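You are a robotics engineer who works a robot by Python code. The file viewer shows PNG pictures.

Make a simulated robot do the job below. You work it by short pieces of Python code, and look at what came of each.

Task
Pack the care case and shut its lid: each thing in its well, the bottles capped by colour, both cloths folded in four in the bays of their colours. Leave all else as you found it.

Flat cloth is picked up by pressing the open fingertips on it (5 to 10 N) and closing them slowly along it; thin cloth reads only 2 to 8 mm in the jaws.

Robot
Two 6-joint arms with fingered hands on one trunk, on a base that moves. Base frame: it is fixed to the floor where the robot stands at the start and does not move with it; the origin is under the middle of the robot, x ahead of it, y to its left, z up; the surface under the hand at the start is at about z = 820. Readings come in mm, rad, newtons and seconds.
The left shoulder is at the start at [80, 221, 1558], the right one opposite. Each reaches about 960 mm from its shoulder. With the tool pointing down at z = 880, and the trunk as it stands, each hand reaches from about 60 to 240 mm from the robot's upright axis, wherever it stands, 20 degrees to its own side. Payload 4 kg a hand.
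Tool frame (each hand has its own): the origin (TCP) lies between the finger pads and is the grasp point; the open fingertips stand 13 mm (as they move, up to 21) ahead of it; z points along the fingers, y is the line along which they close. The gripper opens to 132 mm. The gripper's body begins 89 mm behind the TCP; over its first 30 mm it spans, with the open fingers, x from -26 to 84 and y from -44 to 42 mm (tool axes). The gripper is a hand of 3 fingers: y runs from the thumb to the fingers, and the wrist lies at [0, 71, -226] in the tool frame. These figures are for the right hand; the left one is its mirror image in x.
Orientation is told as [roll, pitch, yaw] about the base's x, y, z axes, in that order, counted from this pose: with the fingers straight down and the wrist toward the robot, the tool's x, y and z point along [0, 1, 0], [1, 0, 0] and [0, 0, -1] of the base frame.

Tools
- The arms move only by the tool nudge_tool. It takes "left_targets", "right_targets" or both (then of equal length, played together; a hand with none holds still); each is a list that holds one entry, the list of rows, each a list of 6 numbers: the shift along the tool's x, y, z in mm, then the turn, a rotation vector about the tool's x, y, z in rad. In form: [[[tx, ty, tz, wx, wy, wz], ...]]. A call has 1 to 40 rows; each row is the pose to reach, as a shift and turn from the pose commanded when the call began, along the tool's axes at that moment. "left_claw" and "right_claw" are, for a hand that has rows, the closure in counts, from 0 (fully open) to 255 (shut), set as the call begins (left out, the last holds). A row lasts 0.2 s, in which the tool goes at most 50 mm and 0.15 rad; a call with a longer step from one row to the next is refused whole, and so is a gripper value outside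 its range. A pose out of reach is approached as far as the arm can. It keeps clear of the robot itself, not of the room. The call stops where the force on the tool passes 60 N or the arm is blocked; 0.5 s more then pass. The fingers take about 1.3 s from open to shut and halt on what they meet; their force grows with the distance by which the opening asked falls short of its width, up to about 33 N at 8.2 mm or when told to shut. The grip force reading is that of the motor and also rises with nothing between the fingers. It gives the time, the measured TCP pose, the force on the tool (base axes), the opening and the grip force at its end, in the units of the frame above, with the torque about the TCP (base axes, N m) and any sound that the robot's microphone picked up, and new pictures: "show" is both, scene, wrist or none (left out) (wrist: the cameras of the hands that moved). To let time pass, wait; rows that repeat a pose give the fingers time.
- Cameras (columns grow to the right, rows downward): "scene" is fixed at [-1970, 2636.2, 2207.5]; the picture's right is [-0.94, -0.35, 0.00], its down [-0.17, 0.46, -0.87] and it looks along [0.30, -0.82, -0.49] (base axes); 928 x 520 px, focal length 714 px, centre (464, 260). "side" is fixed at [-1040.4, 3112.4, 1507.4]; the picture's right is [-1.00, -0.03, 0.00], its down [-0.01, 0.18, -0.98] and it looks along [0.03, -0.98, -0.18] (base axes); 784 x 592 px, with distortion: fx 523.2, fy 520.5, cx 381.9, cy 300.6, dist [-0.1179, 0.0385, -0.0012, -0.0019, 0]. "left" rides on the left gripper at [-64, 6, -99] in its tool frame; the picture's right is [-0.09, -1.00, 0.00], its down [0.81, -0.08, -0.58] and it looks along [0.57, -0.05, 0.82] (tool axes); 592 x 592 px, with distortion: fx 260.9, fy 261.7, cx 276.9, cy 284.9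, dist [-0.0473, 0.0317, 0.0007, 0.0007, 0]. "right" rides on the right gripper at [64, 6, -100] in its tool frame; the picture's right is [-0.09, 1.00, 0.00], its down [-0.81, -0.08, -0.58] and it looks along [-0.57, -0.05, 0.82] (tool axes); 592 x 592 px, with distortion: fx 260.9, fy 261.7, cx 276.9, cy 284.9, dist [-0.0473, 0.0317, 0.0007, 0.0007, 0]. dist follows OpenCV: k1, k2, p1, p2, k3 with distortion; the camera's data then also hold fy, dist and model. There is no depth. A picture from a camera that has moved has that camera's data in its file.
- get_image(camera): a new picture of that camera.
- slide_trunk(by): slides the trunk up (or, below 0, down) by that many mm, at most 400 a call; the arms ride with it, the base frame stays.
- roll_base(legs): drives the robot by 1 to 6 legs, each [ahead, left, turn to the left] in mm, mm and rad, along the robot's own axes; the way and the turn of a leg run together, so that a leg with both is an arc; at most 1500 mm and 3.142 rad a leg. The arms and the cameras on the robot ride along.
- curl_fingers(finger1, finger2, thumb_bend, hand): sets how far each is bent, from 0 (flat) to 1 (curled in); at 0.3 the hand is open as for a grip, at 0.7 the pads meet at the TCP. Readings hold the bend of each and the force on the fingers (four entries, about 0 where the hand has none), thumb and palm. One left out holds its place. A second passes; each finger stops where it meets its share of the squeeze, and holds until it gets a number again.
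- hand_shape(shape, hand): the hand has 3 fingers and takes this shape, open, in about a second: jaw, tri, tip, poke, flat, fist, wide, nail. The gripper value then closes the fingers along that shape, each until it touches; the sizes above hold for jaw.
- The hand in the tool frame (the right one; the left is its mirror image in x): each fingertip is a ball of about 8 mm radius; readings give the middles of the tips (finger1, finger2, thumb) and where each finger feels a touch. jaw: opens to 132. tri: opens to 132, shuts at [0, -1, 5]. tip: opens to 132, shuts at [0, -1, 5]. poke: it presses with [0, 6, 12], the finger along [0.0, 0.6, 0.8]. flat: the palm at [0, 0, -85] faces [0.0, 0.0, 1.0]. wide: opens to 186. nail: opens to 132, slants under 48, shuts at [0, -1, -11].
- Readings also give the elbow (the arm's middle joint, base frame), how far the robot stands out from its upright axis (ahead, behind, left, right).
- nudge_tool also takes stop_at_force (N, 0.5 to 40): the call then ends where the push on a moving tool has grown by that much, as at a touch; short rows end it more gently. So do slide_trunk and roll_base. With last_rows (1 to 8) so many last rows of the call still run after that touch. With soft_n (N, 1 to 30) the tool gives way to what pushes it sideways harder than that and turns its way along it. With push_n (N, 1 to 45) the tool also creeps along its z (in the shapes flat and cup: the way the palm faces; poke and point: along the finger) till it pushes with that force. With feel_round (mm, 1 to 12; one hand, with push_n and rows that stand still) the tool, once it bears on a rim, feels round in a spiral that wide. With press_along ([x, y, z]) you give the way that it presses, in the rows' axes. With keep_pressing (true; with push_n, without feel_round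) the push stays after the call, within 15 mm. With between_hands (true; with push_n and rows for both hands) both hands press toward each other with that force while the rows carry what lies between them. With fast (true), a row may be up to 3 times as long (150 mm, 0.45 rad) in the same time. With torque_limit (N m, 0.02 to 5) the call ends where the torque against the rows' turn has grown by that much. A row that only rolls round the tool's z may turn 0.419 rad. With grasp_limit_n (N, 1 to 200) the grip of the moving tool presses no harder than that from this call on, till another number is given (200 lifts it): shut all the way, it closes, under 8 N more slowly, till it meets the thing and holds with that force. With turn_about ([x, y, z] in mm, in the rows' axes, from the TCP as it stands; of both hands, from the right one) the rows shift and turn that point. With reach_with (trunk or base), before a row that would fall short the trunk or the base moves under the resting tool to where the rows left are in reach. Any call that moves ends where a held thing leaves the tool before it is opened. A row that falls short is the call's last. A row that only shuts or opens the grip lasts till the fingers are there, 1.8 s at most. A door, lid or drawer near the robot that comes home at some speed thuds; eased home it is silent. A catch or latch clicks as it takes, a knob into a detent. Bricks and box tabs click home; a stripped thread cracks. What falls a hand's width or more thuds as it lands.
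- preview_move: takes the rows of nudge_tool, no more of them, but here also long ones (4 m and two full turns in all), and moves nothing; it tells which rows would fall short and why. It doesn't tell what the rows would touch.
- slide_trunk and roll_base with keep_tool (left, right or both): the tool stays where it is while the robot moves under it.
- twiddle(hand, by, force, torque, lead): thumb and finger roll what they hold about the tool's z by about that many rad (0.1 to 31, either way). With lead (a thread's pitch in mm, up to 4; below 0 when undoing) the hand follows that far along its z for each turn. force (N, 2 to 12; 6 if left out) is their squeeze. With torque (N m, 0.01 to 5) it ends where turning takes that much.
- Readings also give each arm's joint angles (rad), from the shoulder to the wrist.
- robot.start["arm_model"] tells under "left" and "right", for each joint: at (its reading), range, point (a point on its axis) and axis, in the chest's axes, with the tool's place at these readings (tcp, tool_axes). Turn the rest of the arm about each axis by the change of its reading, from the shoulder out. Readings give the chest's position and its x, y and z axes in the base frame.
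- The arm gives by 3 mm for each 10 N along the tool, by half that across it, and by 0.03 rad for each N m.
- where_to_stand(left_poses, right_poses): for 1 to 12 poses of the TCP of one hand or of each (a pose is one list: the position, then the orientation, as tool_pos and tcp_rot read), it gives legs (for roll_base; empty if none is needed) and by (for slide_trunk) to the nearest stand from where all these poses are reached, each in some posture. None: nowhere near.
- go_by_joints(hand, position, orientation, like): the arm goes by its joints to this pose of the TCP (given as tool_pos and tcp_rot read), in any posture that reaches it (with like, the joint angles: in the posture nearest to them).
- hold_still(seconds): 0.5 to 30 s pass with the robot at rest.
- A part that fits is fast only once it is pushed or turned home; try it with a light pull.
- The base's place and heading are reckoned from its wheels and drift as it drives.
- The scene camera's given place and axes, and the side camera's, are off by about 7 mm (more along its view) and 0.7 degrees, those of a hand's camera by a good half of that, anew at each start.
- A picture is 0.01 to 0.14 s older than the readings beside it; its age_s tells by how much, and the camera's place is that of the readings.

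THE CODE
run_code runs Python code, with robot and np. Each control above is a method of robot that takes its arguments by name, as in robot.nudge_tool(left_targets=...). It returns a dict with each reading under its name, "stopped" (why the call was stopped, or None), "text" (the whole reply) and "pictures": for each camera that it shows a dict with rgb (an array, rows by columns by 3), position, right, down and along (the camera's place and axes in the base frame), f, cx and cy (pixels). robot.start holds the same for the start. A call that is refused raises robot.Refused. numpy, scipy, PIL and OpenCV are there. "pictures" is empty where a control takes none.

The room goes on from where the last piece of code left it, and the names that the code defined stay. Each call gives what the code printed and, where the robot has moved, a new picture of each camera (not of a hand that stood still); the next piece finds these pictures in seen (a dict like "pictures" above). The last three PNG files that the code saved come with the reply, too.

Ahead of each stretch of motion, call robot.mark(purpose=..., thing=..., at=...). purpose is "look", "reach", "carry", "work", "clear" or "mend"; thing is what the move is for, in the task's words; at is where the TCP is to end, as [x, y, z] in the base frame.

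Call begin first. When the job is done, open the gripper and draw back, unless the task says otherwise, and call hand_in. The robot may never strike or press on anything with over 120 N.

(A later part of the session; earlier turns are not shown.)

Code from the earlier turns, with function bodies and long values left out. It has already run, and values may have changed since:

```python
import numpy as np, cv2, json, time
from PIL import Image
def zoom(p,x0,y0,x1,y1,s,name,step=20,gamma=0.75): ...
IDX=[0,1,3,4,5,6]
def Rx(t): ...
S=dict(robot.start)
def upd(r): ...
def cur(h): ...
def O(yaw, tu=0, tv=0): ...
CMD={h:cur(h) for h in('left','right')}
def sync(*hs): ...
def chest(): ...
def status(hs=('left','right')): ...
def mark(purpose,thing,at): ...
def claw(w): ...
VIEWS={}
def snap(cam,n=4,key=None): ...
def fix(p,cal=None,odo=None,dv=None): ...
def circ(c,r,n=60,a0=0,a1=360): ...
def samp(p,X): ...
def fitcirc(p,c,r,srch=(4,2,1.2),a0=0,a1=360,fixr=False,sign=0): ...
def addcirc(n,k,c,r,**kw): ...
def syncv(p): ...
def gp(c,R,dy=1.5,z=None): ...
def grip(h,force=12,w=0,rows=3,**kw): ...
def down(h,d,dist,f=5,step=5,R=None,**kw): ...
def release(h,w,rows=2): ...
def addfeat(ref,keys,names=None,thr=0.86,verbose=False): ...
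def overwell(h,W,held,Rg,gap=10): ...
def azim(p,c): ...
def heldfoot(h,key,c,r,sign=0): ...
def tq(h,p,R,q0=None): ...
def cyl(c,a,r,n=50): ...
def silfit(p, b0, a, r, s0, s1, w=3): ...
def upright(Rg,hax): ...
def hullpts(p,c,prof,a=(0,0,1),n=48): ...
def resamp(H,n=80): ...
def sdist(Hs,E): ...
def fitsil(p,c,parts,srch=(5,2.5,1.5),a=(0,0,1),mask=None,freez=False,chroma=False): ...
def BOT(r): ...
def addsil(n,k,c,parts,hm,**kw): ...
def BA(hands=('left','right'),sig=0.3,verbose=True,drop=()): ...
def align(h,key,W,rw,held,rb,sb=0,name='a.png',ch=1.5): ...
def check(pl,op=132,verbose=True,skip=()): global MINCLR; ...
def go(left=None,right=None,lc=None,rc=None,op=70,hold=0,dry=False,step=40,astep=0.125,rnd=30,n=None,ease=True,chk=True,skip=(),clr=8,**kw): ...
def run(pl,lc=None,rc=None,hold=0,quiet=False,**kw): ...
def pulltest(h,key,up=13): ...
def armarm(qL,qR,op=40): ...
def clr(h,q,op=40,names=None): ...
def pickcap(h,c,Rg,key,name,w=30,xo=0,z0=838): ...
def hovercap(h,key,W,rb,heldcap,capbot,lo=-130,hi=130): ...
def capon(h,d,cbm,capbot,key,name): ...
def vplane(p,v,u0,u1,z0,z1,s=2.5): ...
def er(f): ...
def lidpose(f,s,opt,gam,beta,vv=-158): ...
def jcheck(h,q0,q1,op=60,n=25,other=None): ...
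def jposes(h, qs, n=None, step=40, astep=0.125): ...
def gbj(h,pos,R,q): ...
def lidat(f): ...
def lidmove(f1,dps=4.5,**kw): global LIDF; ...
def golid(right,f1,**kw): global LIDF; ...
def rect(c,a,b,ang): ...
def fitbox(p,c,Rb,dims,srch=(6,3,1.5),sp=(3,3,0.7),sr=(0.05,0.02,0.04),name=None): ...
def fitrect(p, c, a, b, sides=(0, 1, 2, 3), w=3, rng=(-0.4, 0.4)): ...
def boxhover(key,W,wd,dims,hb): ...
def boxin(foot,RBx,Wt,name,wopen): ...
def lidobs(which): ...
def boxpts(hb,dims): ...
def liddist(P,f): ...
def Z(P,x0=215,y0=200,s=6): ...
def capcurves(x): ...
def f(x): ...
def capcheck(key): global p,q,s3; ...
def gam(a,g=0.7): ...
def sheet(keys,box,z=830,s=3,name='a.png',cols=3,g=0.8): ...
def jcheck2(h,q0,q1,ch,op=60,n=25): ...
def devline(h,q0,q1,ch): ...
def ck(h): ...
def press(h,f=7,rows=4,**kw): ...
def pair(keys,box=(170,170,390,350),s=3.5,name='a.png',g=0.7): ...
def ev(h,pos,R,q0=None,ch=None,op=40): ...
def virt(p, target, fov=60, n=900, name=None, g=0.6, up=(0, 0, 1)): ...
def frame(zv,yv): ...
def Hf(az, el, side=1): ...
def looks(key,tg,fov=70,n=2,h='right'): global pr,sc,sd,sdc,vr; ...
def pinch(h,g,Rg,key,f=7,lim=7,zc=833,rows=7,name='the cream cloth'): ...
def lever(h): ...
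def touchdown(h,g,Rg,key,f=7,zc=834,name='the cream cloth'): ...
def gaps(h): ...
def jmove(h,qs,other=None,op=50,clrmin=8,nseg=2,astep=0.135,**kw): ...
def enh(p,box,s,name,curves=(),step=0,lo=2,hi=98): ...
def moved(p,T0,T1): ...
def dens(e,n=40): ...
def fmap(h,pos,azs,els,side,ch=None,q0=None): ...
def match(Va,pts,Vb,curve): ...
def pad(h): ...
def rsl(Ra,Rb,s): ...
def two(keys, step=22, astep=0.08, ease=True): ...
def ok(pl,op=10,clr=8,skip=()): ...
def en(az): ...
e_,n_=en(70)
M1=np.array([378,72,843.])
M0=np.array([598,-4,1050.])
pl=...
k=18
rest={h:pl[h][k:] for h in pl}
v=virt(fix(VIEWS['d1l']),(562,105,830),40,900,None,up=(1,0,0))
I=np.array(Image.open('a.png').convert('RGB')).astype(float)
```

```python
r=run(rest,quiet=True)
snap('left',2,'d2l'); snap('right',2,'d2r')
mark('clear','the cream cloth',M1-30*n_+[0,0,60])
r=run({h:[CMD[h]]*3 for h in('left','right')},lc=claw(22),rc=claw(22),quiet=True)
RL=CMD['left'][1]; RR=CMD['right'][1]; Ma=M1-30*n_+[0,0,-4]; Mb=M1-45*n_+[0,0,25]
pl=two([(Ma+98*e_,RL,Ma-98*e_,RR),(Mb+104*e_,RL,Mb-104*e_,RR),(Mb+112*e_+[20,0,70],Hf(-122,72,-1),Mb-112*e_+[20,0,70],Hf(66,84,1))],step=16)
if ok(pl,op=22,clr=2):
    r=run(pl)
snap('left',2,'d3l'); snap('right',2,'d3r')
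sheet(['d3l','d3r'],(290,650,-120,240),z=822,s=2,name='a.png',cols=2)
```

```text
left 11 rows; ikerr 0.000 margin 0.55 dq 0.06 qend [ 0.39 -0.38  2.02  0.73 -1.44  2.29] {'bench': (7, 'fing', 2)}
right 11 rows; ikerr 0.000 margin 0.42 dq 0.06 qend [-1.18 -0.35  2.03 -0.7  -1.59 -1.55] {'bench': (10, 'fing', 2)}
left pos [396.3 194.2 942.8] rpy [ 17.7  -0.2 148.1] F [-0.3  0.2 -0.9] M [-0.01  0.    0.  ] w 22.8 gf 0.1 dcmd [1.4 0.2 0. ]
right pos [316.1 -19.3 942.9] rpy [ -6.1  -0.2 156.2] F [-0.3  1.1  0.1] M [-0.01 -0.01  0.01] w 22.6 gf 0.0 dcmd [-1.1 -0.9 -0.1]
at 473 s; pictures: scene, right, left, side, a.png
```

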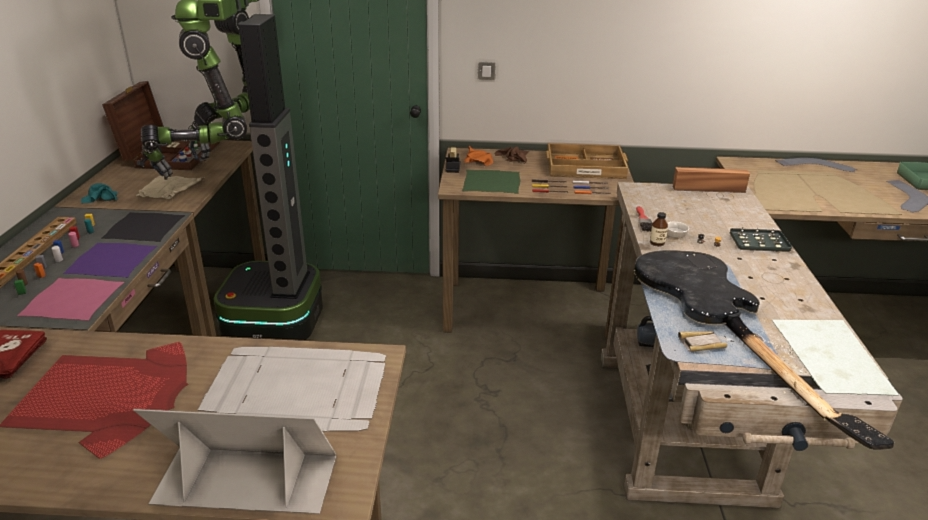

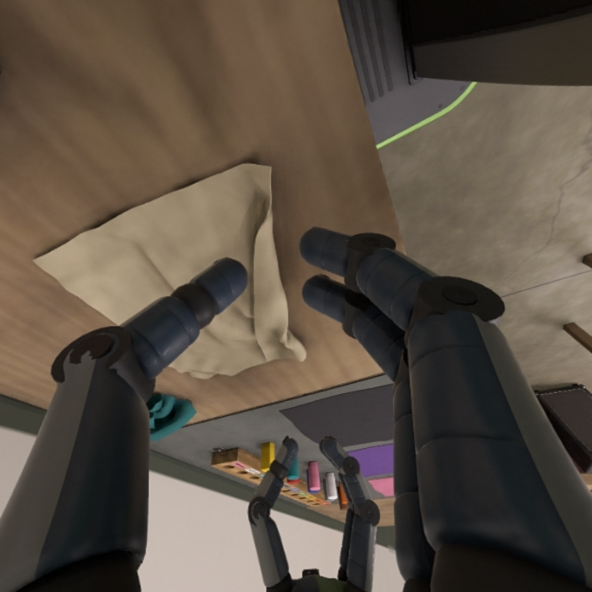

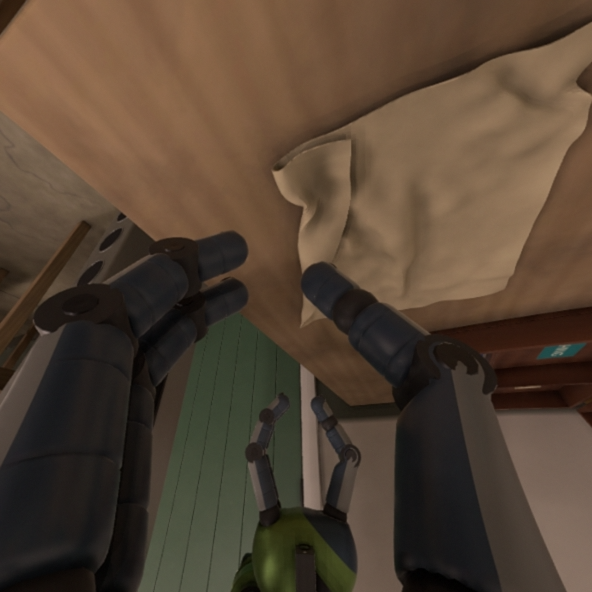

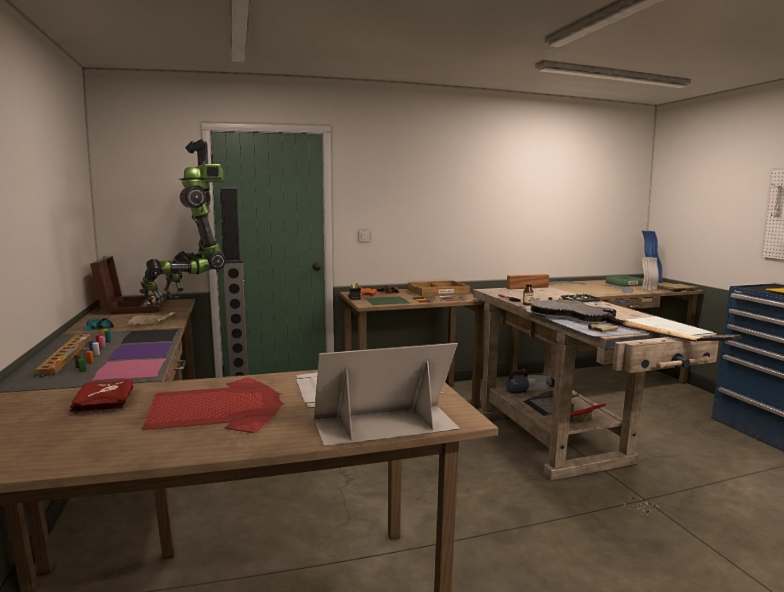

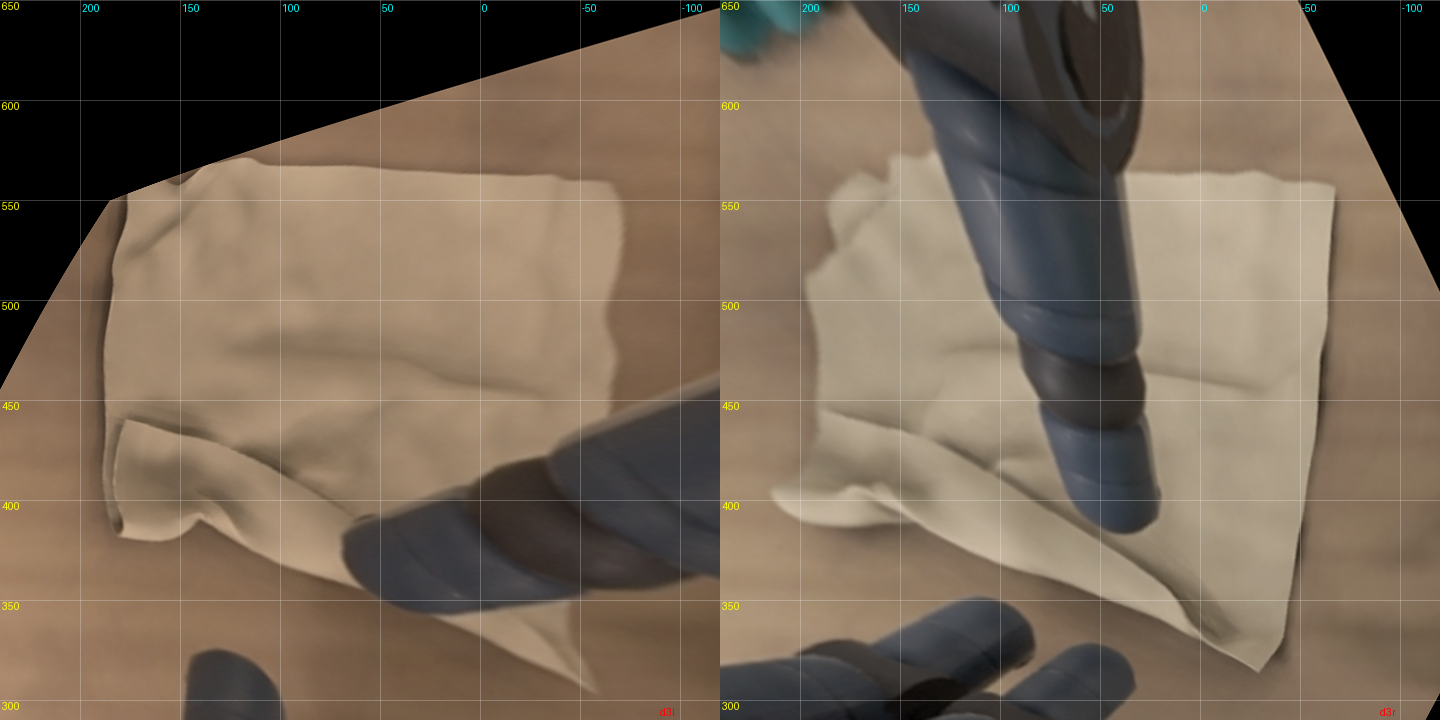

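```python
print(S['left_fingertips'],S['right_fingertips'])
T4=Rx(np.radians(-4))
for yaw in (175,170,165,160,150):
    print(yaw,[ (lambda r_:(r_[0][IDX].round(2)[-1],round(r_[1],3),r_[2]))(ev('left',p,O(yaw)@T4)) for p in [(532,155,836),(532,155,900),(580,125,1065)]])
gL=np.array([530,153,900.]); gR=np.array([521,-39,900.])
mark('reach','the cream cloth',gL)
pl=go(left=[(gL,O(166)@T4)],right=[(gR,O(174)@T4)],op=44,dry=True)
```

```text
[[-12.1, 20.0, 4.7], [12.0, 18.7, 4.7], [0.1, -20.1, 3.2]] [[12.8, 19.2, 4.9], [-12.2, 18.4, 4.0], [0.3, -20.5, 3.9]]
175 [(np.float64(3.0), np.float64(0.195), np.float64(0.0)), (np.float64(3.0), np.float64(0.189), np.float64(0.0)), (np.float64(3.0), np.float64(0.235), np.float64(0.0))]
170 [(np.float64(3.0), np.float64(0.047), np.float64(0.0)), (np.float64(3.0), np.float64(0.06), np.float64(0.0)), (np.float64(3.0), np.float64(0.143), np.float64(0.0))]
165 [(np.float64(2.91), np.float64(0.0), np.float64(0.1)), (np.float64(2.94), np.float64(0.0), np.float64(0.06)), (np.float64(3.0), np.float64(0.051), np.float64(0.0))]
160 [(np.float64(2.77), np.float64(0.0), np.float64(0.23)), (np.float64(2.82), np.float64(0.0), np.float64(0.18)), (np.float64(2.96), np.float64(0.0), np.float64(0.04))]
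150 [(np.float64(2.52), np.float64(0.0), np.float64(0.49)), (np.float64(2.59), np.float64(0.0), np.float64(0.41)), (np.float64(2.79), np.float64(0.0), np.float64(0.21))]
left 8 rows; ikerr 0.000 margin 0.03 dq 0.11 qend [-0.1  -0.14  1.74  0.1  -0.98  2.97] {}
right 8 rows; ikerr 0.000 margin 0.48 dq 0.13 qend [-0.58  0.    1.6  -0.42 -1.12 -2.37] {}
at 473 s; pictures: scene, side
```

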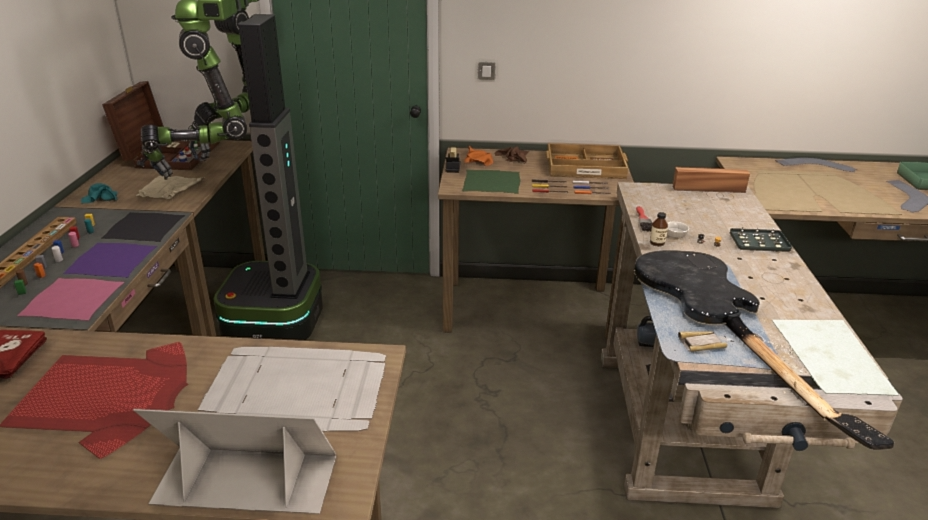

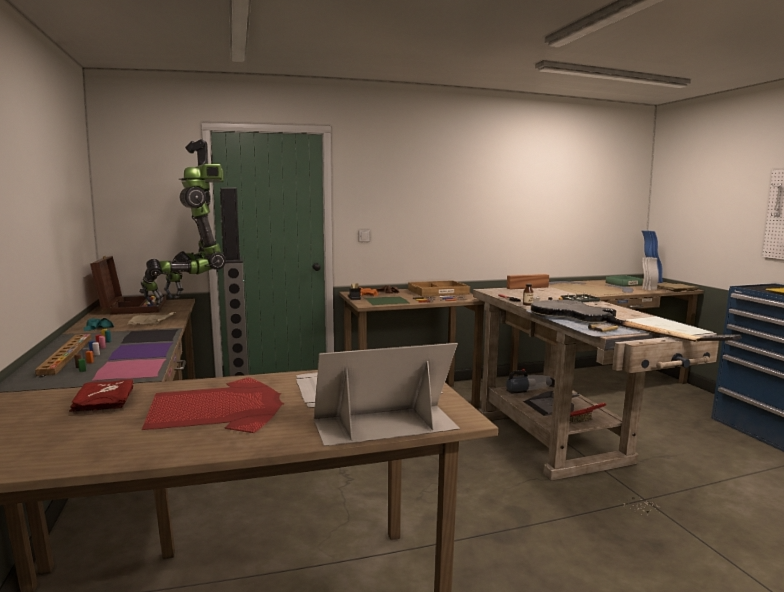

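```python
r=go(left=[(gL,O(162)@T4)],right=[(gR,O(174)@T4)],op=44,lc=claw(44),rc=claw(44))
snap('left',2,'e0l'); snap('right',2,'e0r')
sheet(['e0l','e0r'],(400,620,-90,210),z=824,s=2.6,name='a.png',cols=2)
v=virt(fix(VIEWS['e0l']),(545,155,828),45,900,None,up=(1,0,0)); zoom(v,0,0,900,900,1,'b.png',step=100,gamma=0.6)
I=np.array(Image.open('b.png').convert('RGB')).astype(float); Image.fromarray(np.clip((I-70)*2,0,255).astype(np.uint8)).save('b.png'); VIEWS['e0z']=v
for h in('left','right'):
    t,R=cur(h); print((t+np.array(S[h+'_fingertips'])@R.T).round(1))
```

```text
left 8 rows; ikerr 0.000 margin 0.13 dq 0.10 qend [-0.09 -0.14  1.74  0.16 -0.99  2.87] {}
right 8 rows; ikerr 0.000 margin 0.48 dq 0.13 qend [-0.58  0.    1.6  -0.42 -1.12 -2.37] {}
left pos [531.5 153.3 898.4] rpy [ -0.3  -4.  162.3] F [-0.4  0.2 -0.6] M [ 0.   -0.02  0.  ] w 43.8 gf 0.0 dcmd [ 1.5  0.3 -1.6]
right pos [520.9 -38.5 899.9] rpy [ -0.3  -4.2 174.1] F [0.  0.  0.2] M [-0.03 -0.    0.  ] w 43.4 gf 0.1 dcmd [-0.1  0.5 -0.1]
[[506.8 174.2 895.3]
 [499.  150.5 896.1]
 [560.4 144.7 893.1]]
[[489.8 -47.3 896.2]
 [491.2 -23.8 897.1]
 [551.4 -41.3 893.8]]
at 475 s; pictures: scene, right, left, side, a.png, b.png
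```

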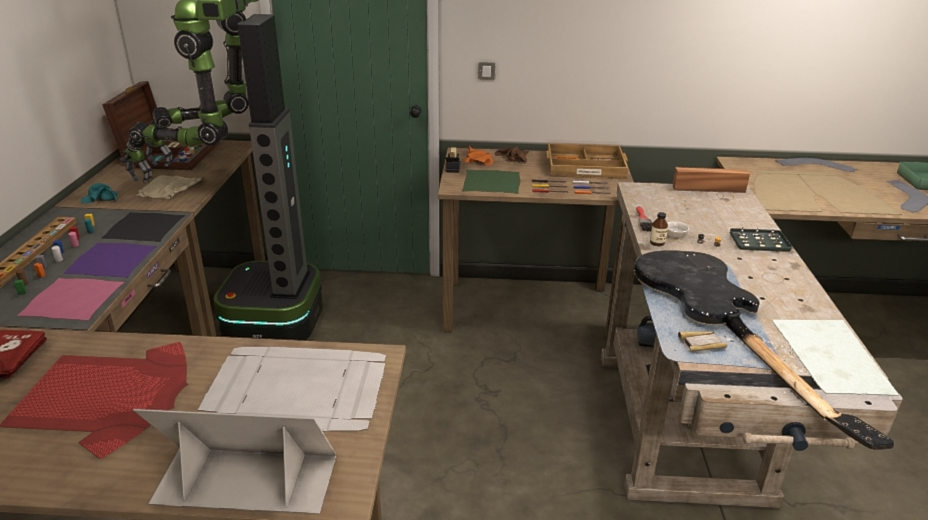

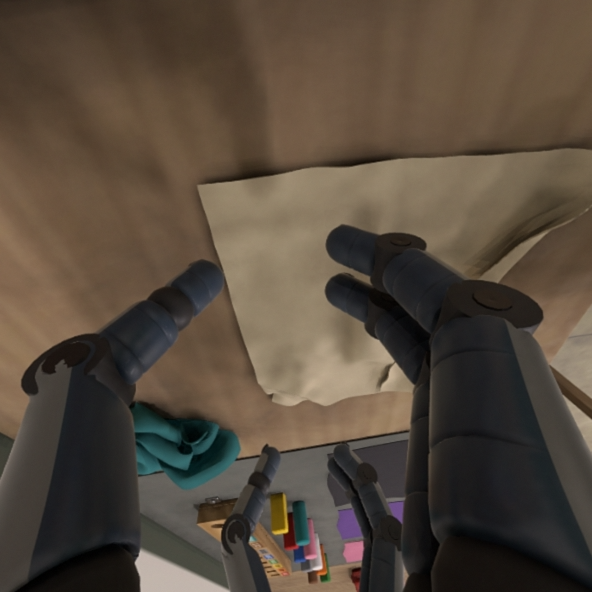

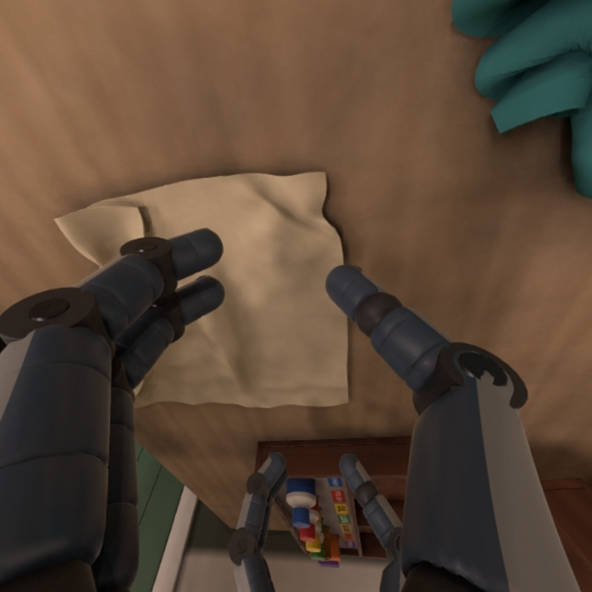

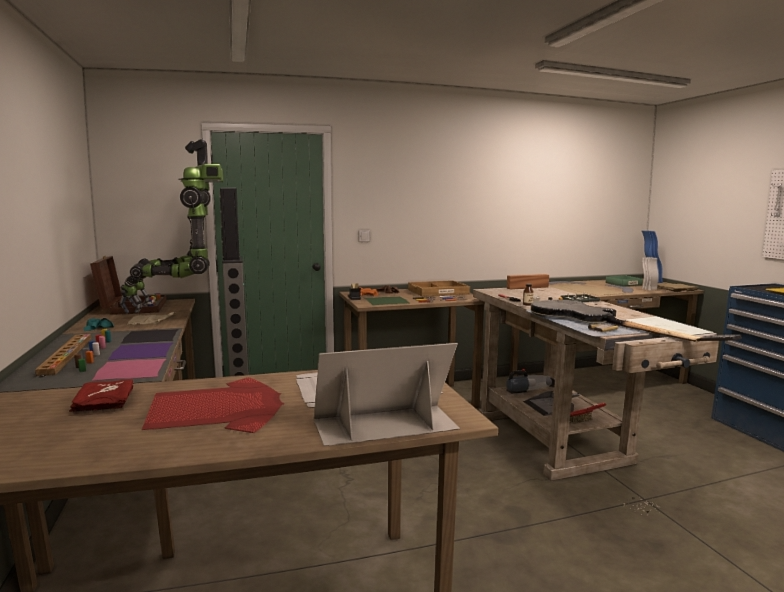

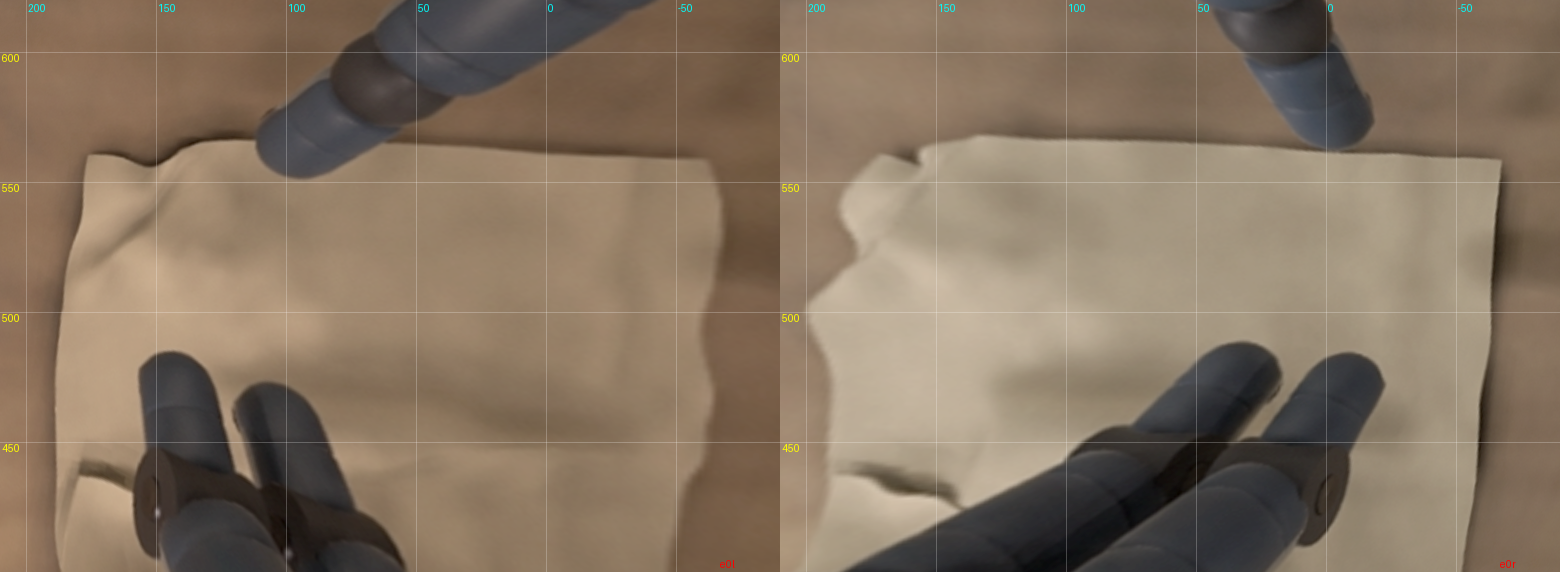

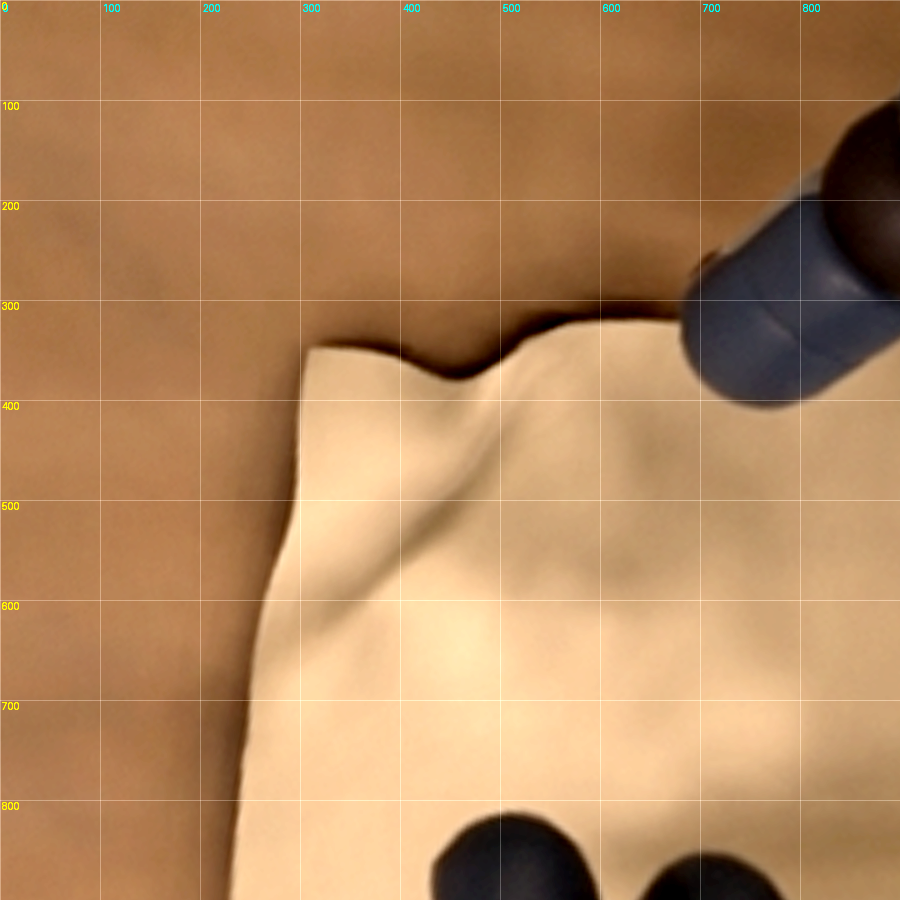

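```python
def press2(hs,f=8,rows=4,**kw):
    R=CMD[hs[0]][1]; r=run({h:[CMD[h]]*rows for h in hs},push_n=f,press_along=[float(x) for x in R.T@np.array([0,0,-1.])],**kw); sync(*hs); return r
gL=np.array([519.5,155.5,841.]); gR=np.array([520.5,-40,841.]); RL=CMD['left'][1]; RR=CMD['right'][1]
mark('reach','the cream cloth',gL-[0,0,5])
up=np.array([0,0,1.])
pl={'left':[(gL+[4,-1,0]*np.array(k>30)+k*up,RL) for k in(48,34,20,10,3,0)],'right':[(gR+k*up,RR) for k in(48,34,20,10,3,0)]}
r=run(pl,quiet=True)
r=press2(['left','right'],8,5)
print(lever('left'),lever('right'))
snap('left',2,'e1l'); snap('right',2,'e1r')
```

```text
left pos [522.7 155.7 836. ] rpy [ -0.3  -3.3 162.4] F [-0.7  0.4  7.6] M [-0.07 -0.24  0.02] w 43.9 gf 0.1 dcmd [ 3.2  0.2 -5. ]
right pos [521.9 -38.7 837. ] rpy [ -0.3  -3.5 174. ] F [-0.9 -2.2  8.3] M [-0.05 -0.25 -0.05] w 43.7 gf 0.0 dcmd [ 1.4  1.3 -4. ]
(0.3, -35.1, 7.5) (-1.4, -32.1, 8.3)
at 479 s; pictures: scene, right, left, side
```

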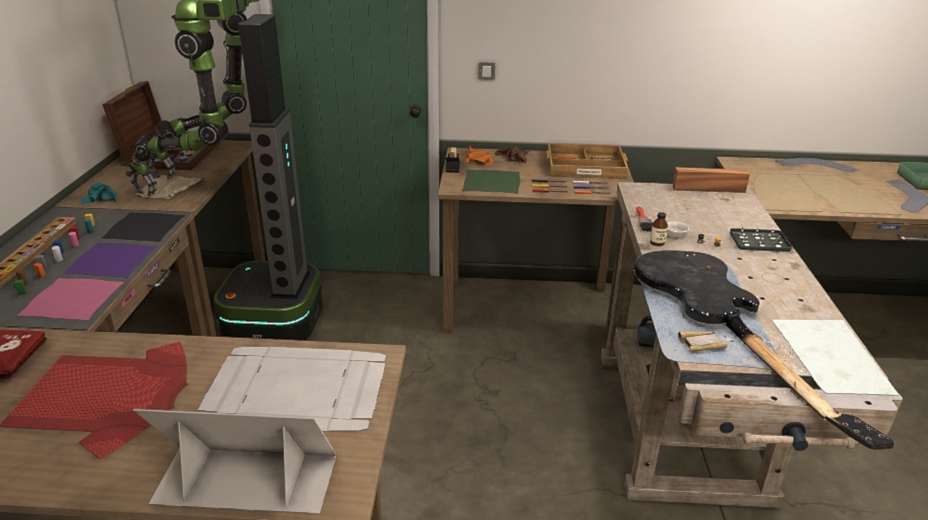

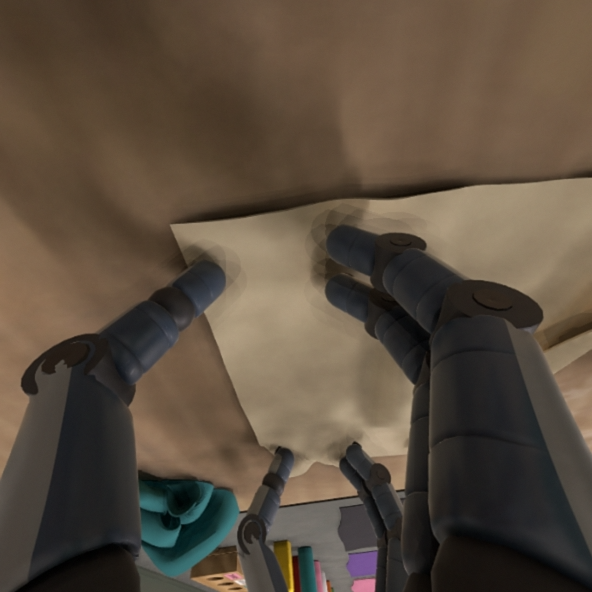

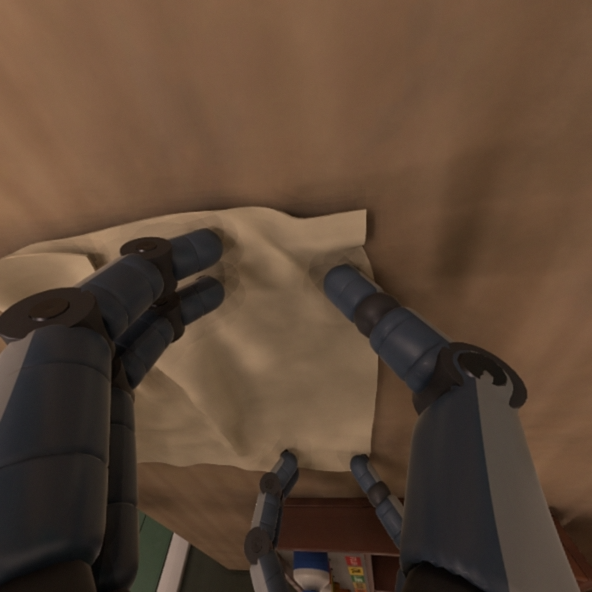

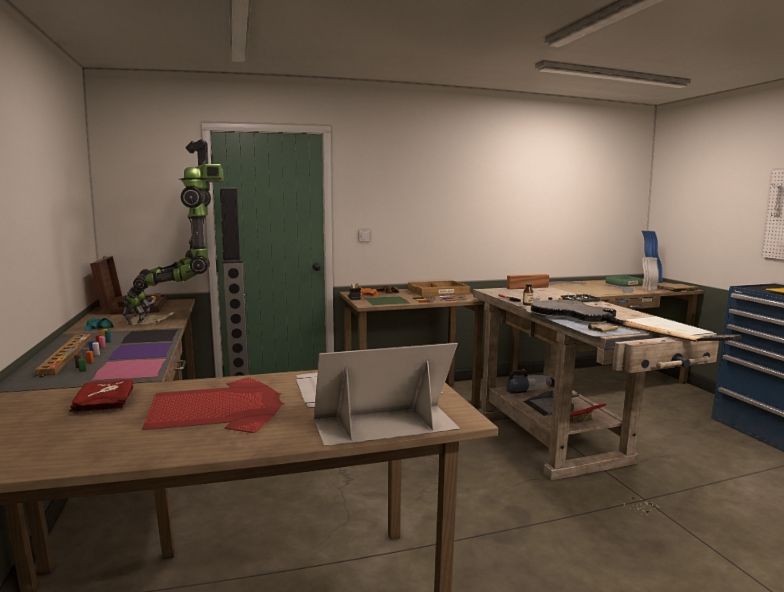

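```python
for h in('left','right'): pass
R=CMD['left'][1]; pa=[float(x) for x in R.T@np.array([0,0,-1.])]
pl={h:[(CMD[h][0],CMD[h][1]@Rx(np.radians(1.3)))]*9 for h in('left','right')}
mark('work','the cream cloth',CMD['left'][0])
r=run(pl,lc=255,rc=255,grasp_limit_n=7,push_n=8,press_along=pa); sync()
print(gaps('left'),gaps('right'),lever('left'),lever('right'))
snap('left',2,'e2l'); snap('right',2,'e2r')
```

```text
left pos [522.7 155.4 835. ] rpy [ -0.4  -2.4 162.3] F [-0.4  0.1 11.3] M [-0.01 -0.05  0.05] w 0.0 gf 7.3 dcmd [ 0.  -0.3 -1. ]
right pos [521.9 -38.6 835.2] rpy [ -0.2  -2.6 173.9] F [1.5 1.5 9.1] M [-0.01 -0.05 -0.02] w 0.0 gf 7.2 dcmd [ 0.   0.1 -1.8]
[15.1 13.7] [13.4 15.2] (-0.7, -5.3, 11.3) (2.1, -4.4, 9.1)
at 481 s; pictures: scene, right, left, side
```

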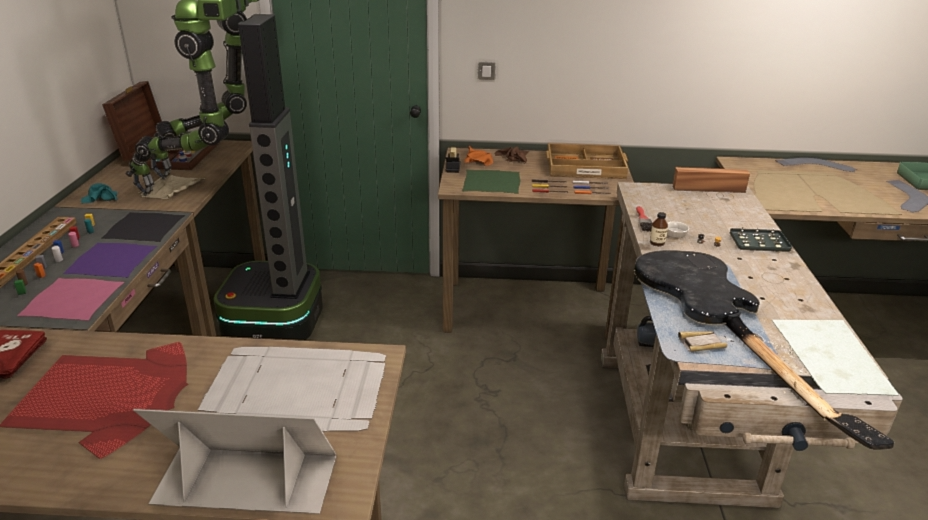

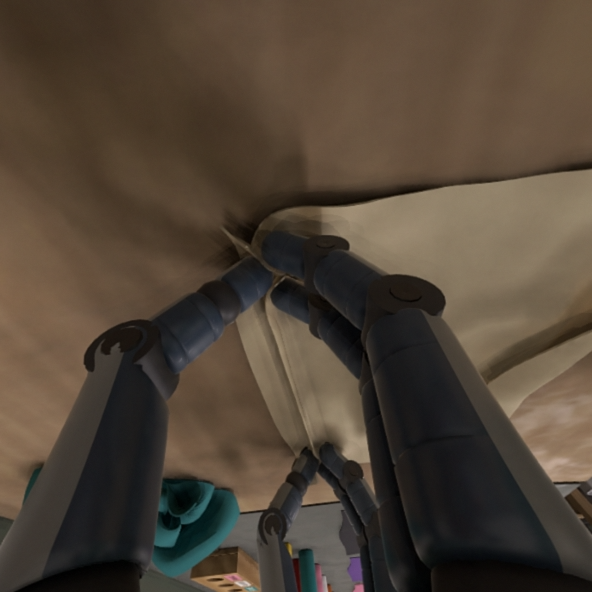

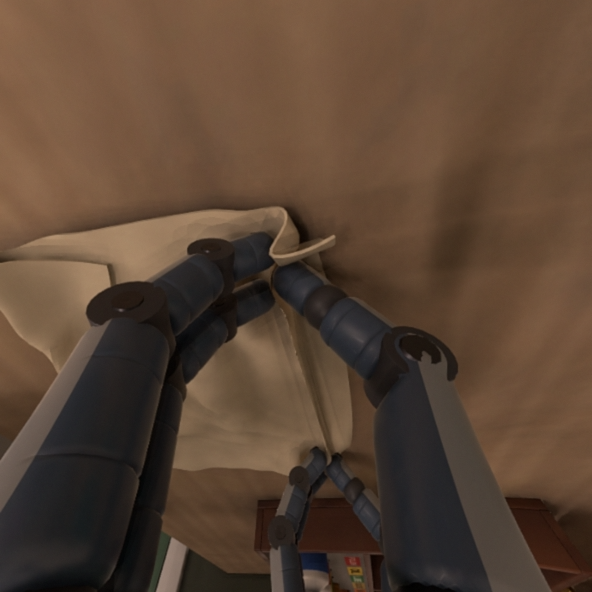

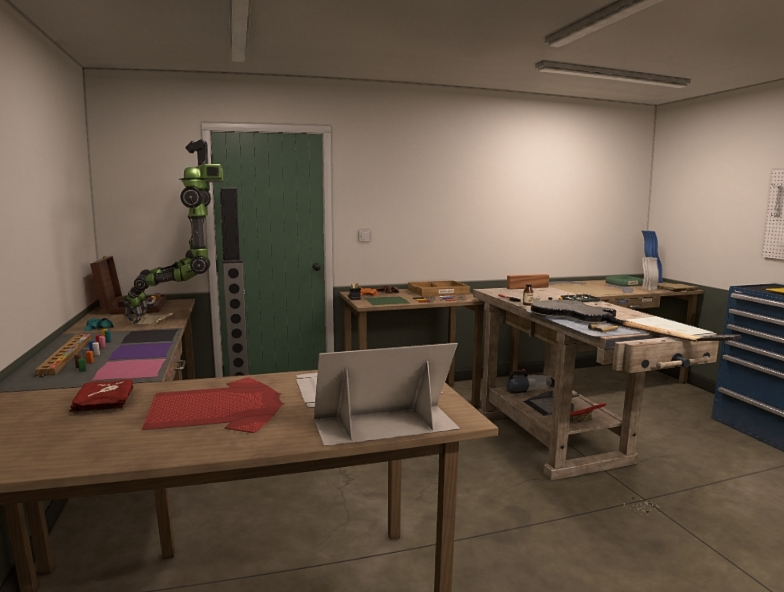

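```python
mark('work','the cream cloth',[560,150,1075])
pl={h:[(CMD[h][0]+np.array([0,(-1 if h=='left' else 1)*min(2.5,k/6),k]),CMD[h][1]) for k in(6,13,22,34,48,60)] for h in('left','right')}
r=run(pl); sync()
print(gaps('left'),gaps('right'))
snap('left',2,'e3l'); snap('right',2,'e3r')
```

```text
left pos [519.8 154.2 890.8] rpy [ -0.3  -2.8 162.3] F [ 0.2  0.4 -0.3] M [0.02 0.04 0.03] w 0.0 gf 6.7 dcmd [-2.9  1.3 -4.2]
right pos [520.2 -36.4 891.9] rpy [  0.   -2.9 174. ] F [ 0.7  0.3 -0.5] M [ 0.02 -0.02 -0.01] w 0.0 gf 7.0 dcmd [-1.8 -0.4 -3.3]
[14.2 12.8] [11.4 12.2]
at 483 s; pictures: scene, right, left, side
```

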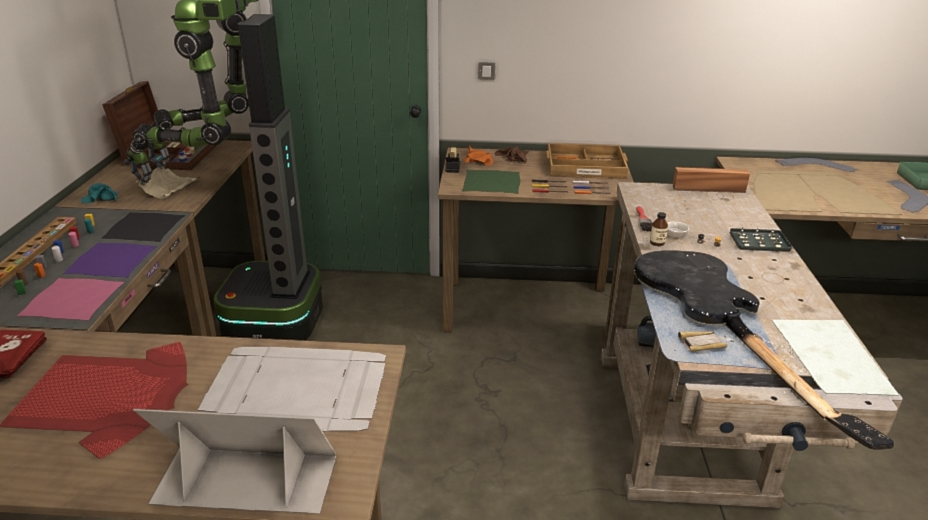

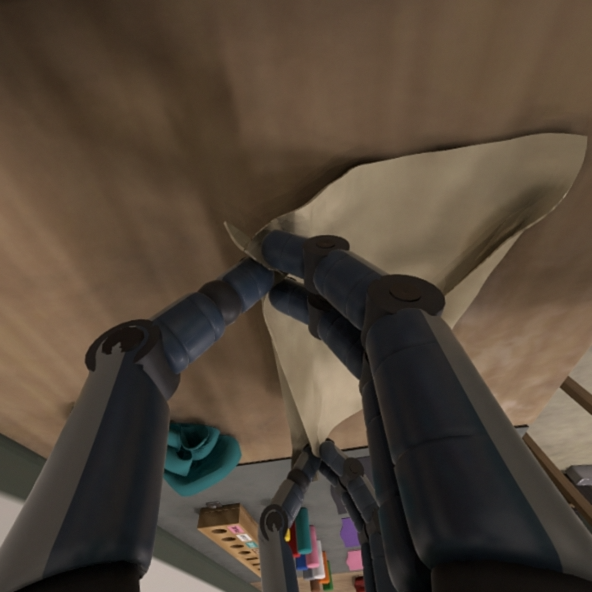

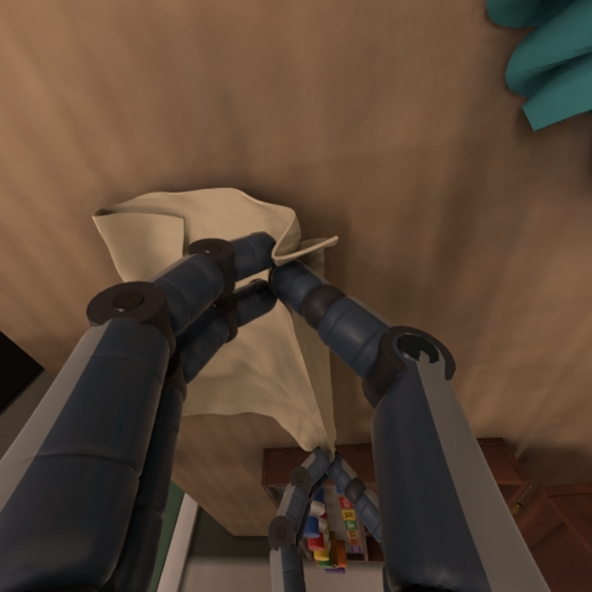

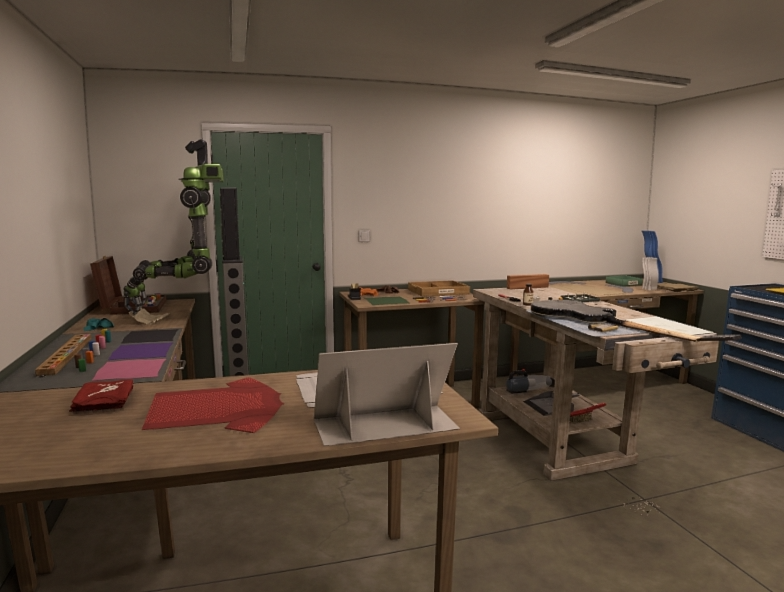

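```python
e_,n_=en(72); SP=np.linalg.norm(pad('left')-pad('right')); print(SP); SP=189
M0=np.array([575,30,1078.]); T3=Rx(np.radians(-2))
pl=two([(M0+SP/2*e_,O(149)@T3,M0-SP/2*e_,O(158)@T3)],step=22)
if ok(pl):
    r=run(pl); print(gaps('left'),gaps('right'))
    r=upd(robot.hold_still(seconds=0.5))
    snap('left',2,'e4l'); looks('e4',M0-[0,0,150],70,2,'right'); virt(fix(VIEWS['e4l']),M0-[0,0,150],70,900,'c.png')
```

```text
190.70589340319088
left 12 rows; ikerr 0.000 margin 0.13 dq 0.06 qend [-0.12  0.14  1.97  0.25 -1.49  2.78] {}
right 12 rows; ikerr 0.000 margin 0.35 dq 0.06 qend [-0.54  0.12  1.99 -0.52 -1.66 -2.38] {}
left pos [ 603.9  120.8 1082.9] rpy [ -0.1  -1.9 149. ] F [ 0.2  0.  -0.8] M [ 0.    0.01 -0.01] w 0.0 gf 7.0 dcmd [-0.5  1.1 -0.1]
right pos [ 546.5  -60.2 1082.7] rpy [  0.1  -2.2 158.1] F [-0.5 -0.3  0.1] M [-0.02 -0.   -0.01] w 0.0 gf 6.8 dcmd [ 0.6 -0.3 -0.3]
[13.7 12.3] [11.4 12.2]
at 487 s; pictures: scene, right, left, side, a.png, b.png, c.png
```

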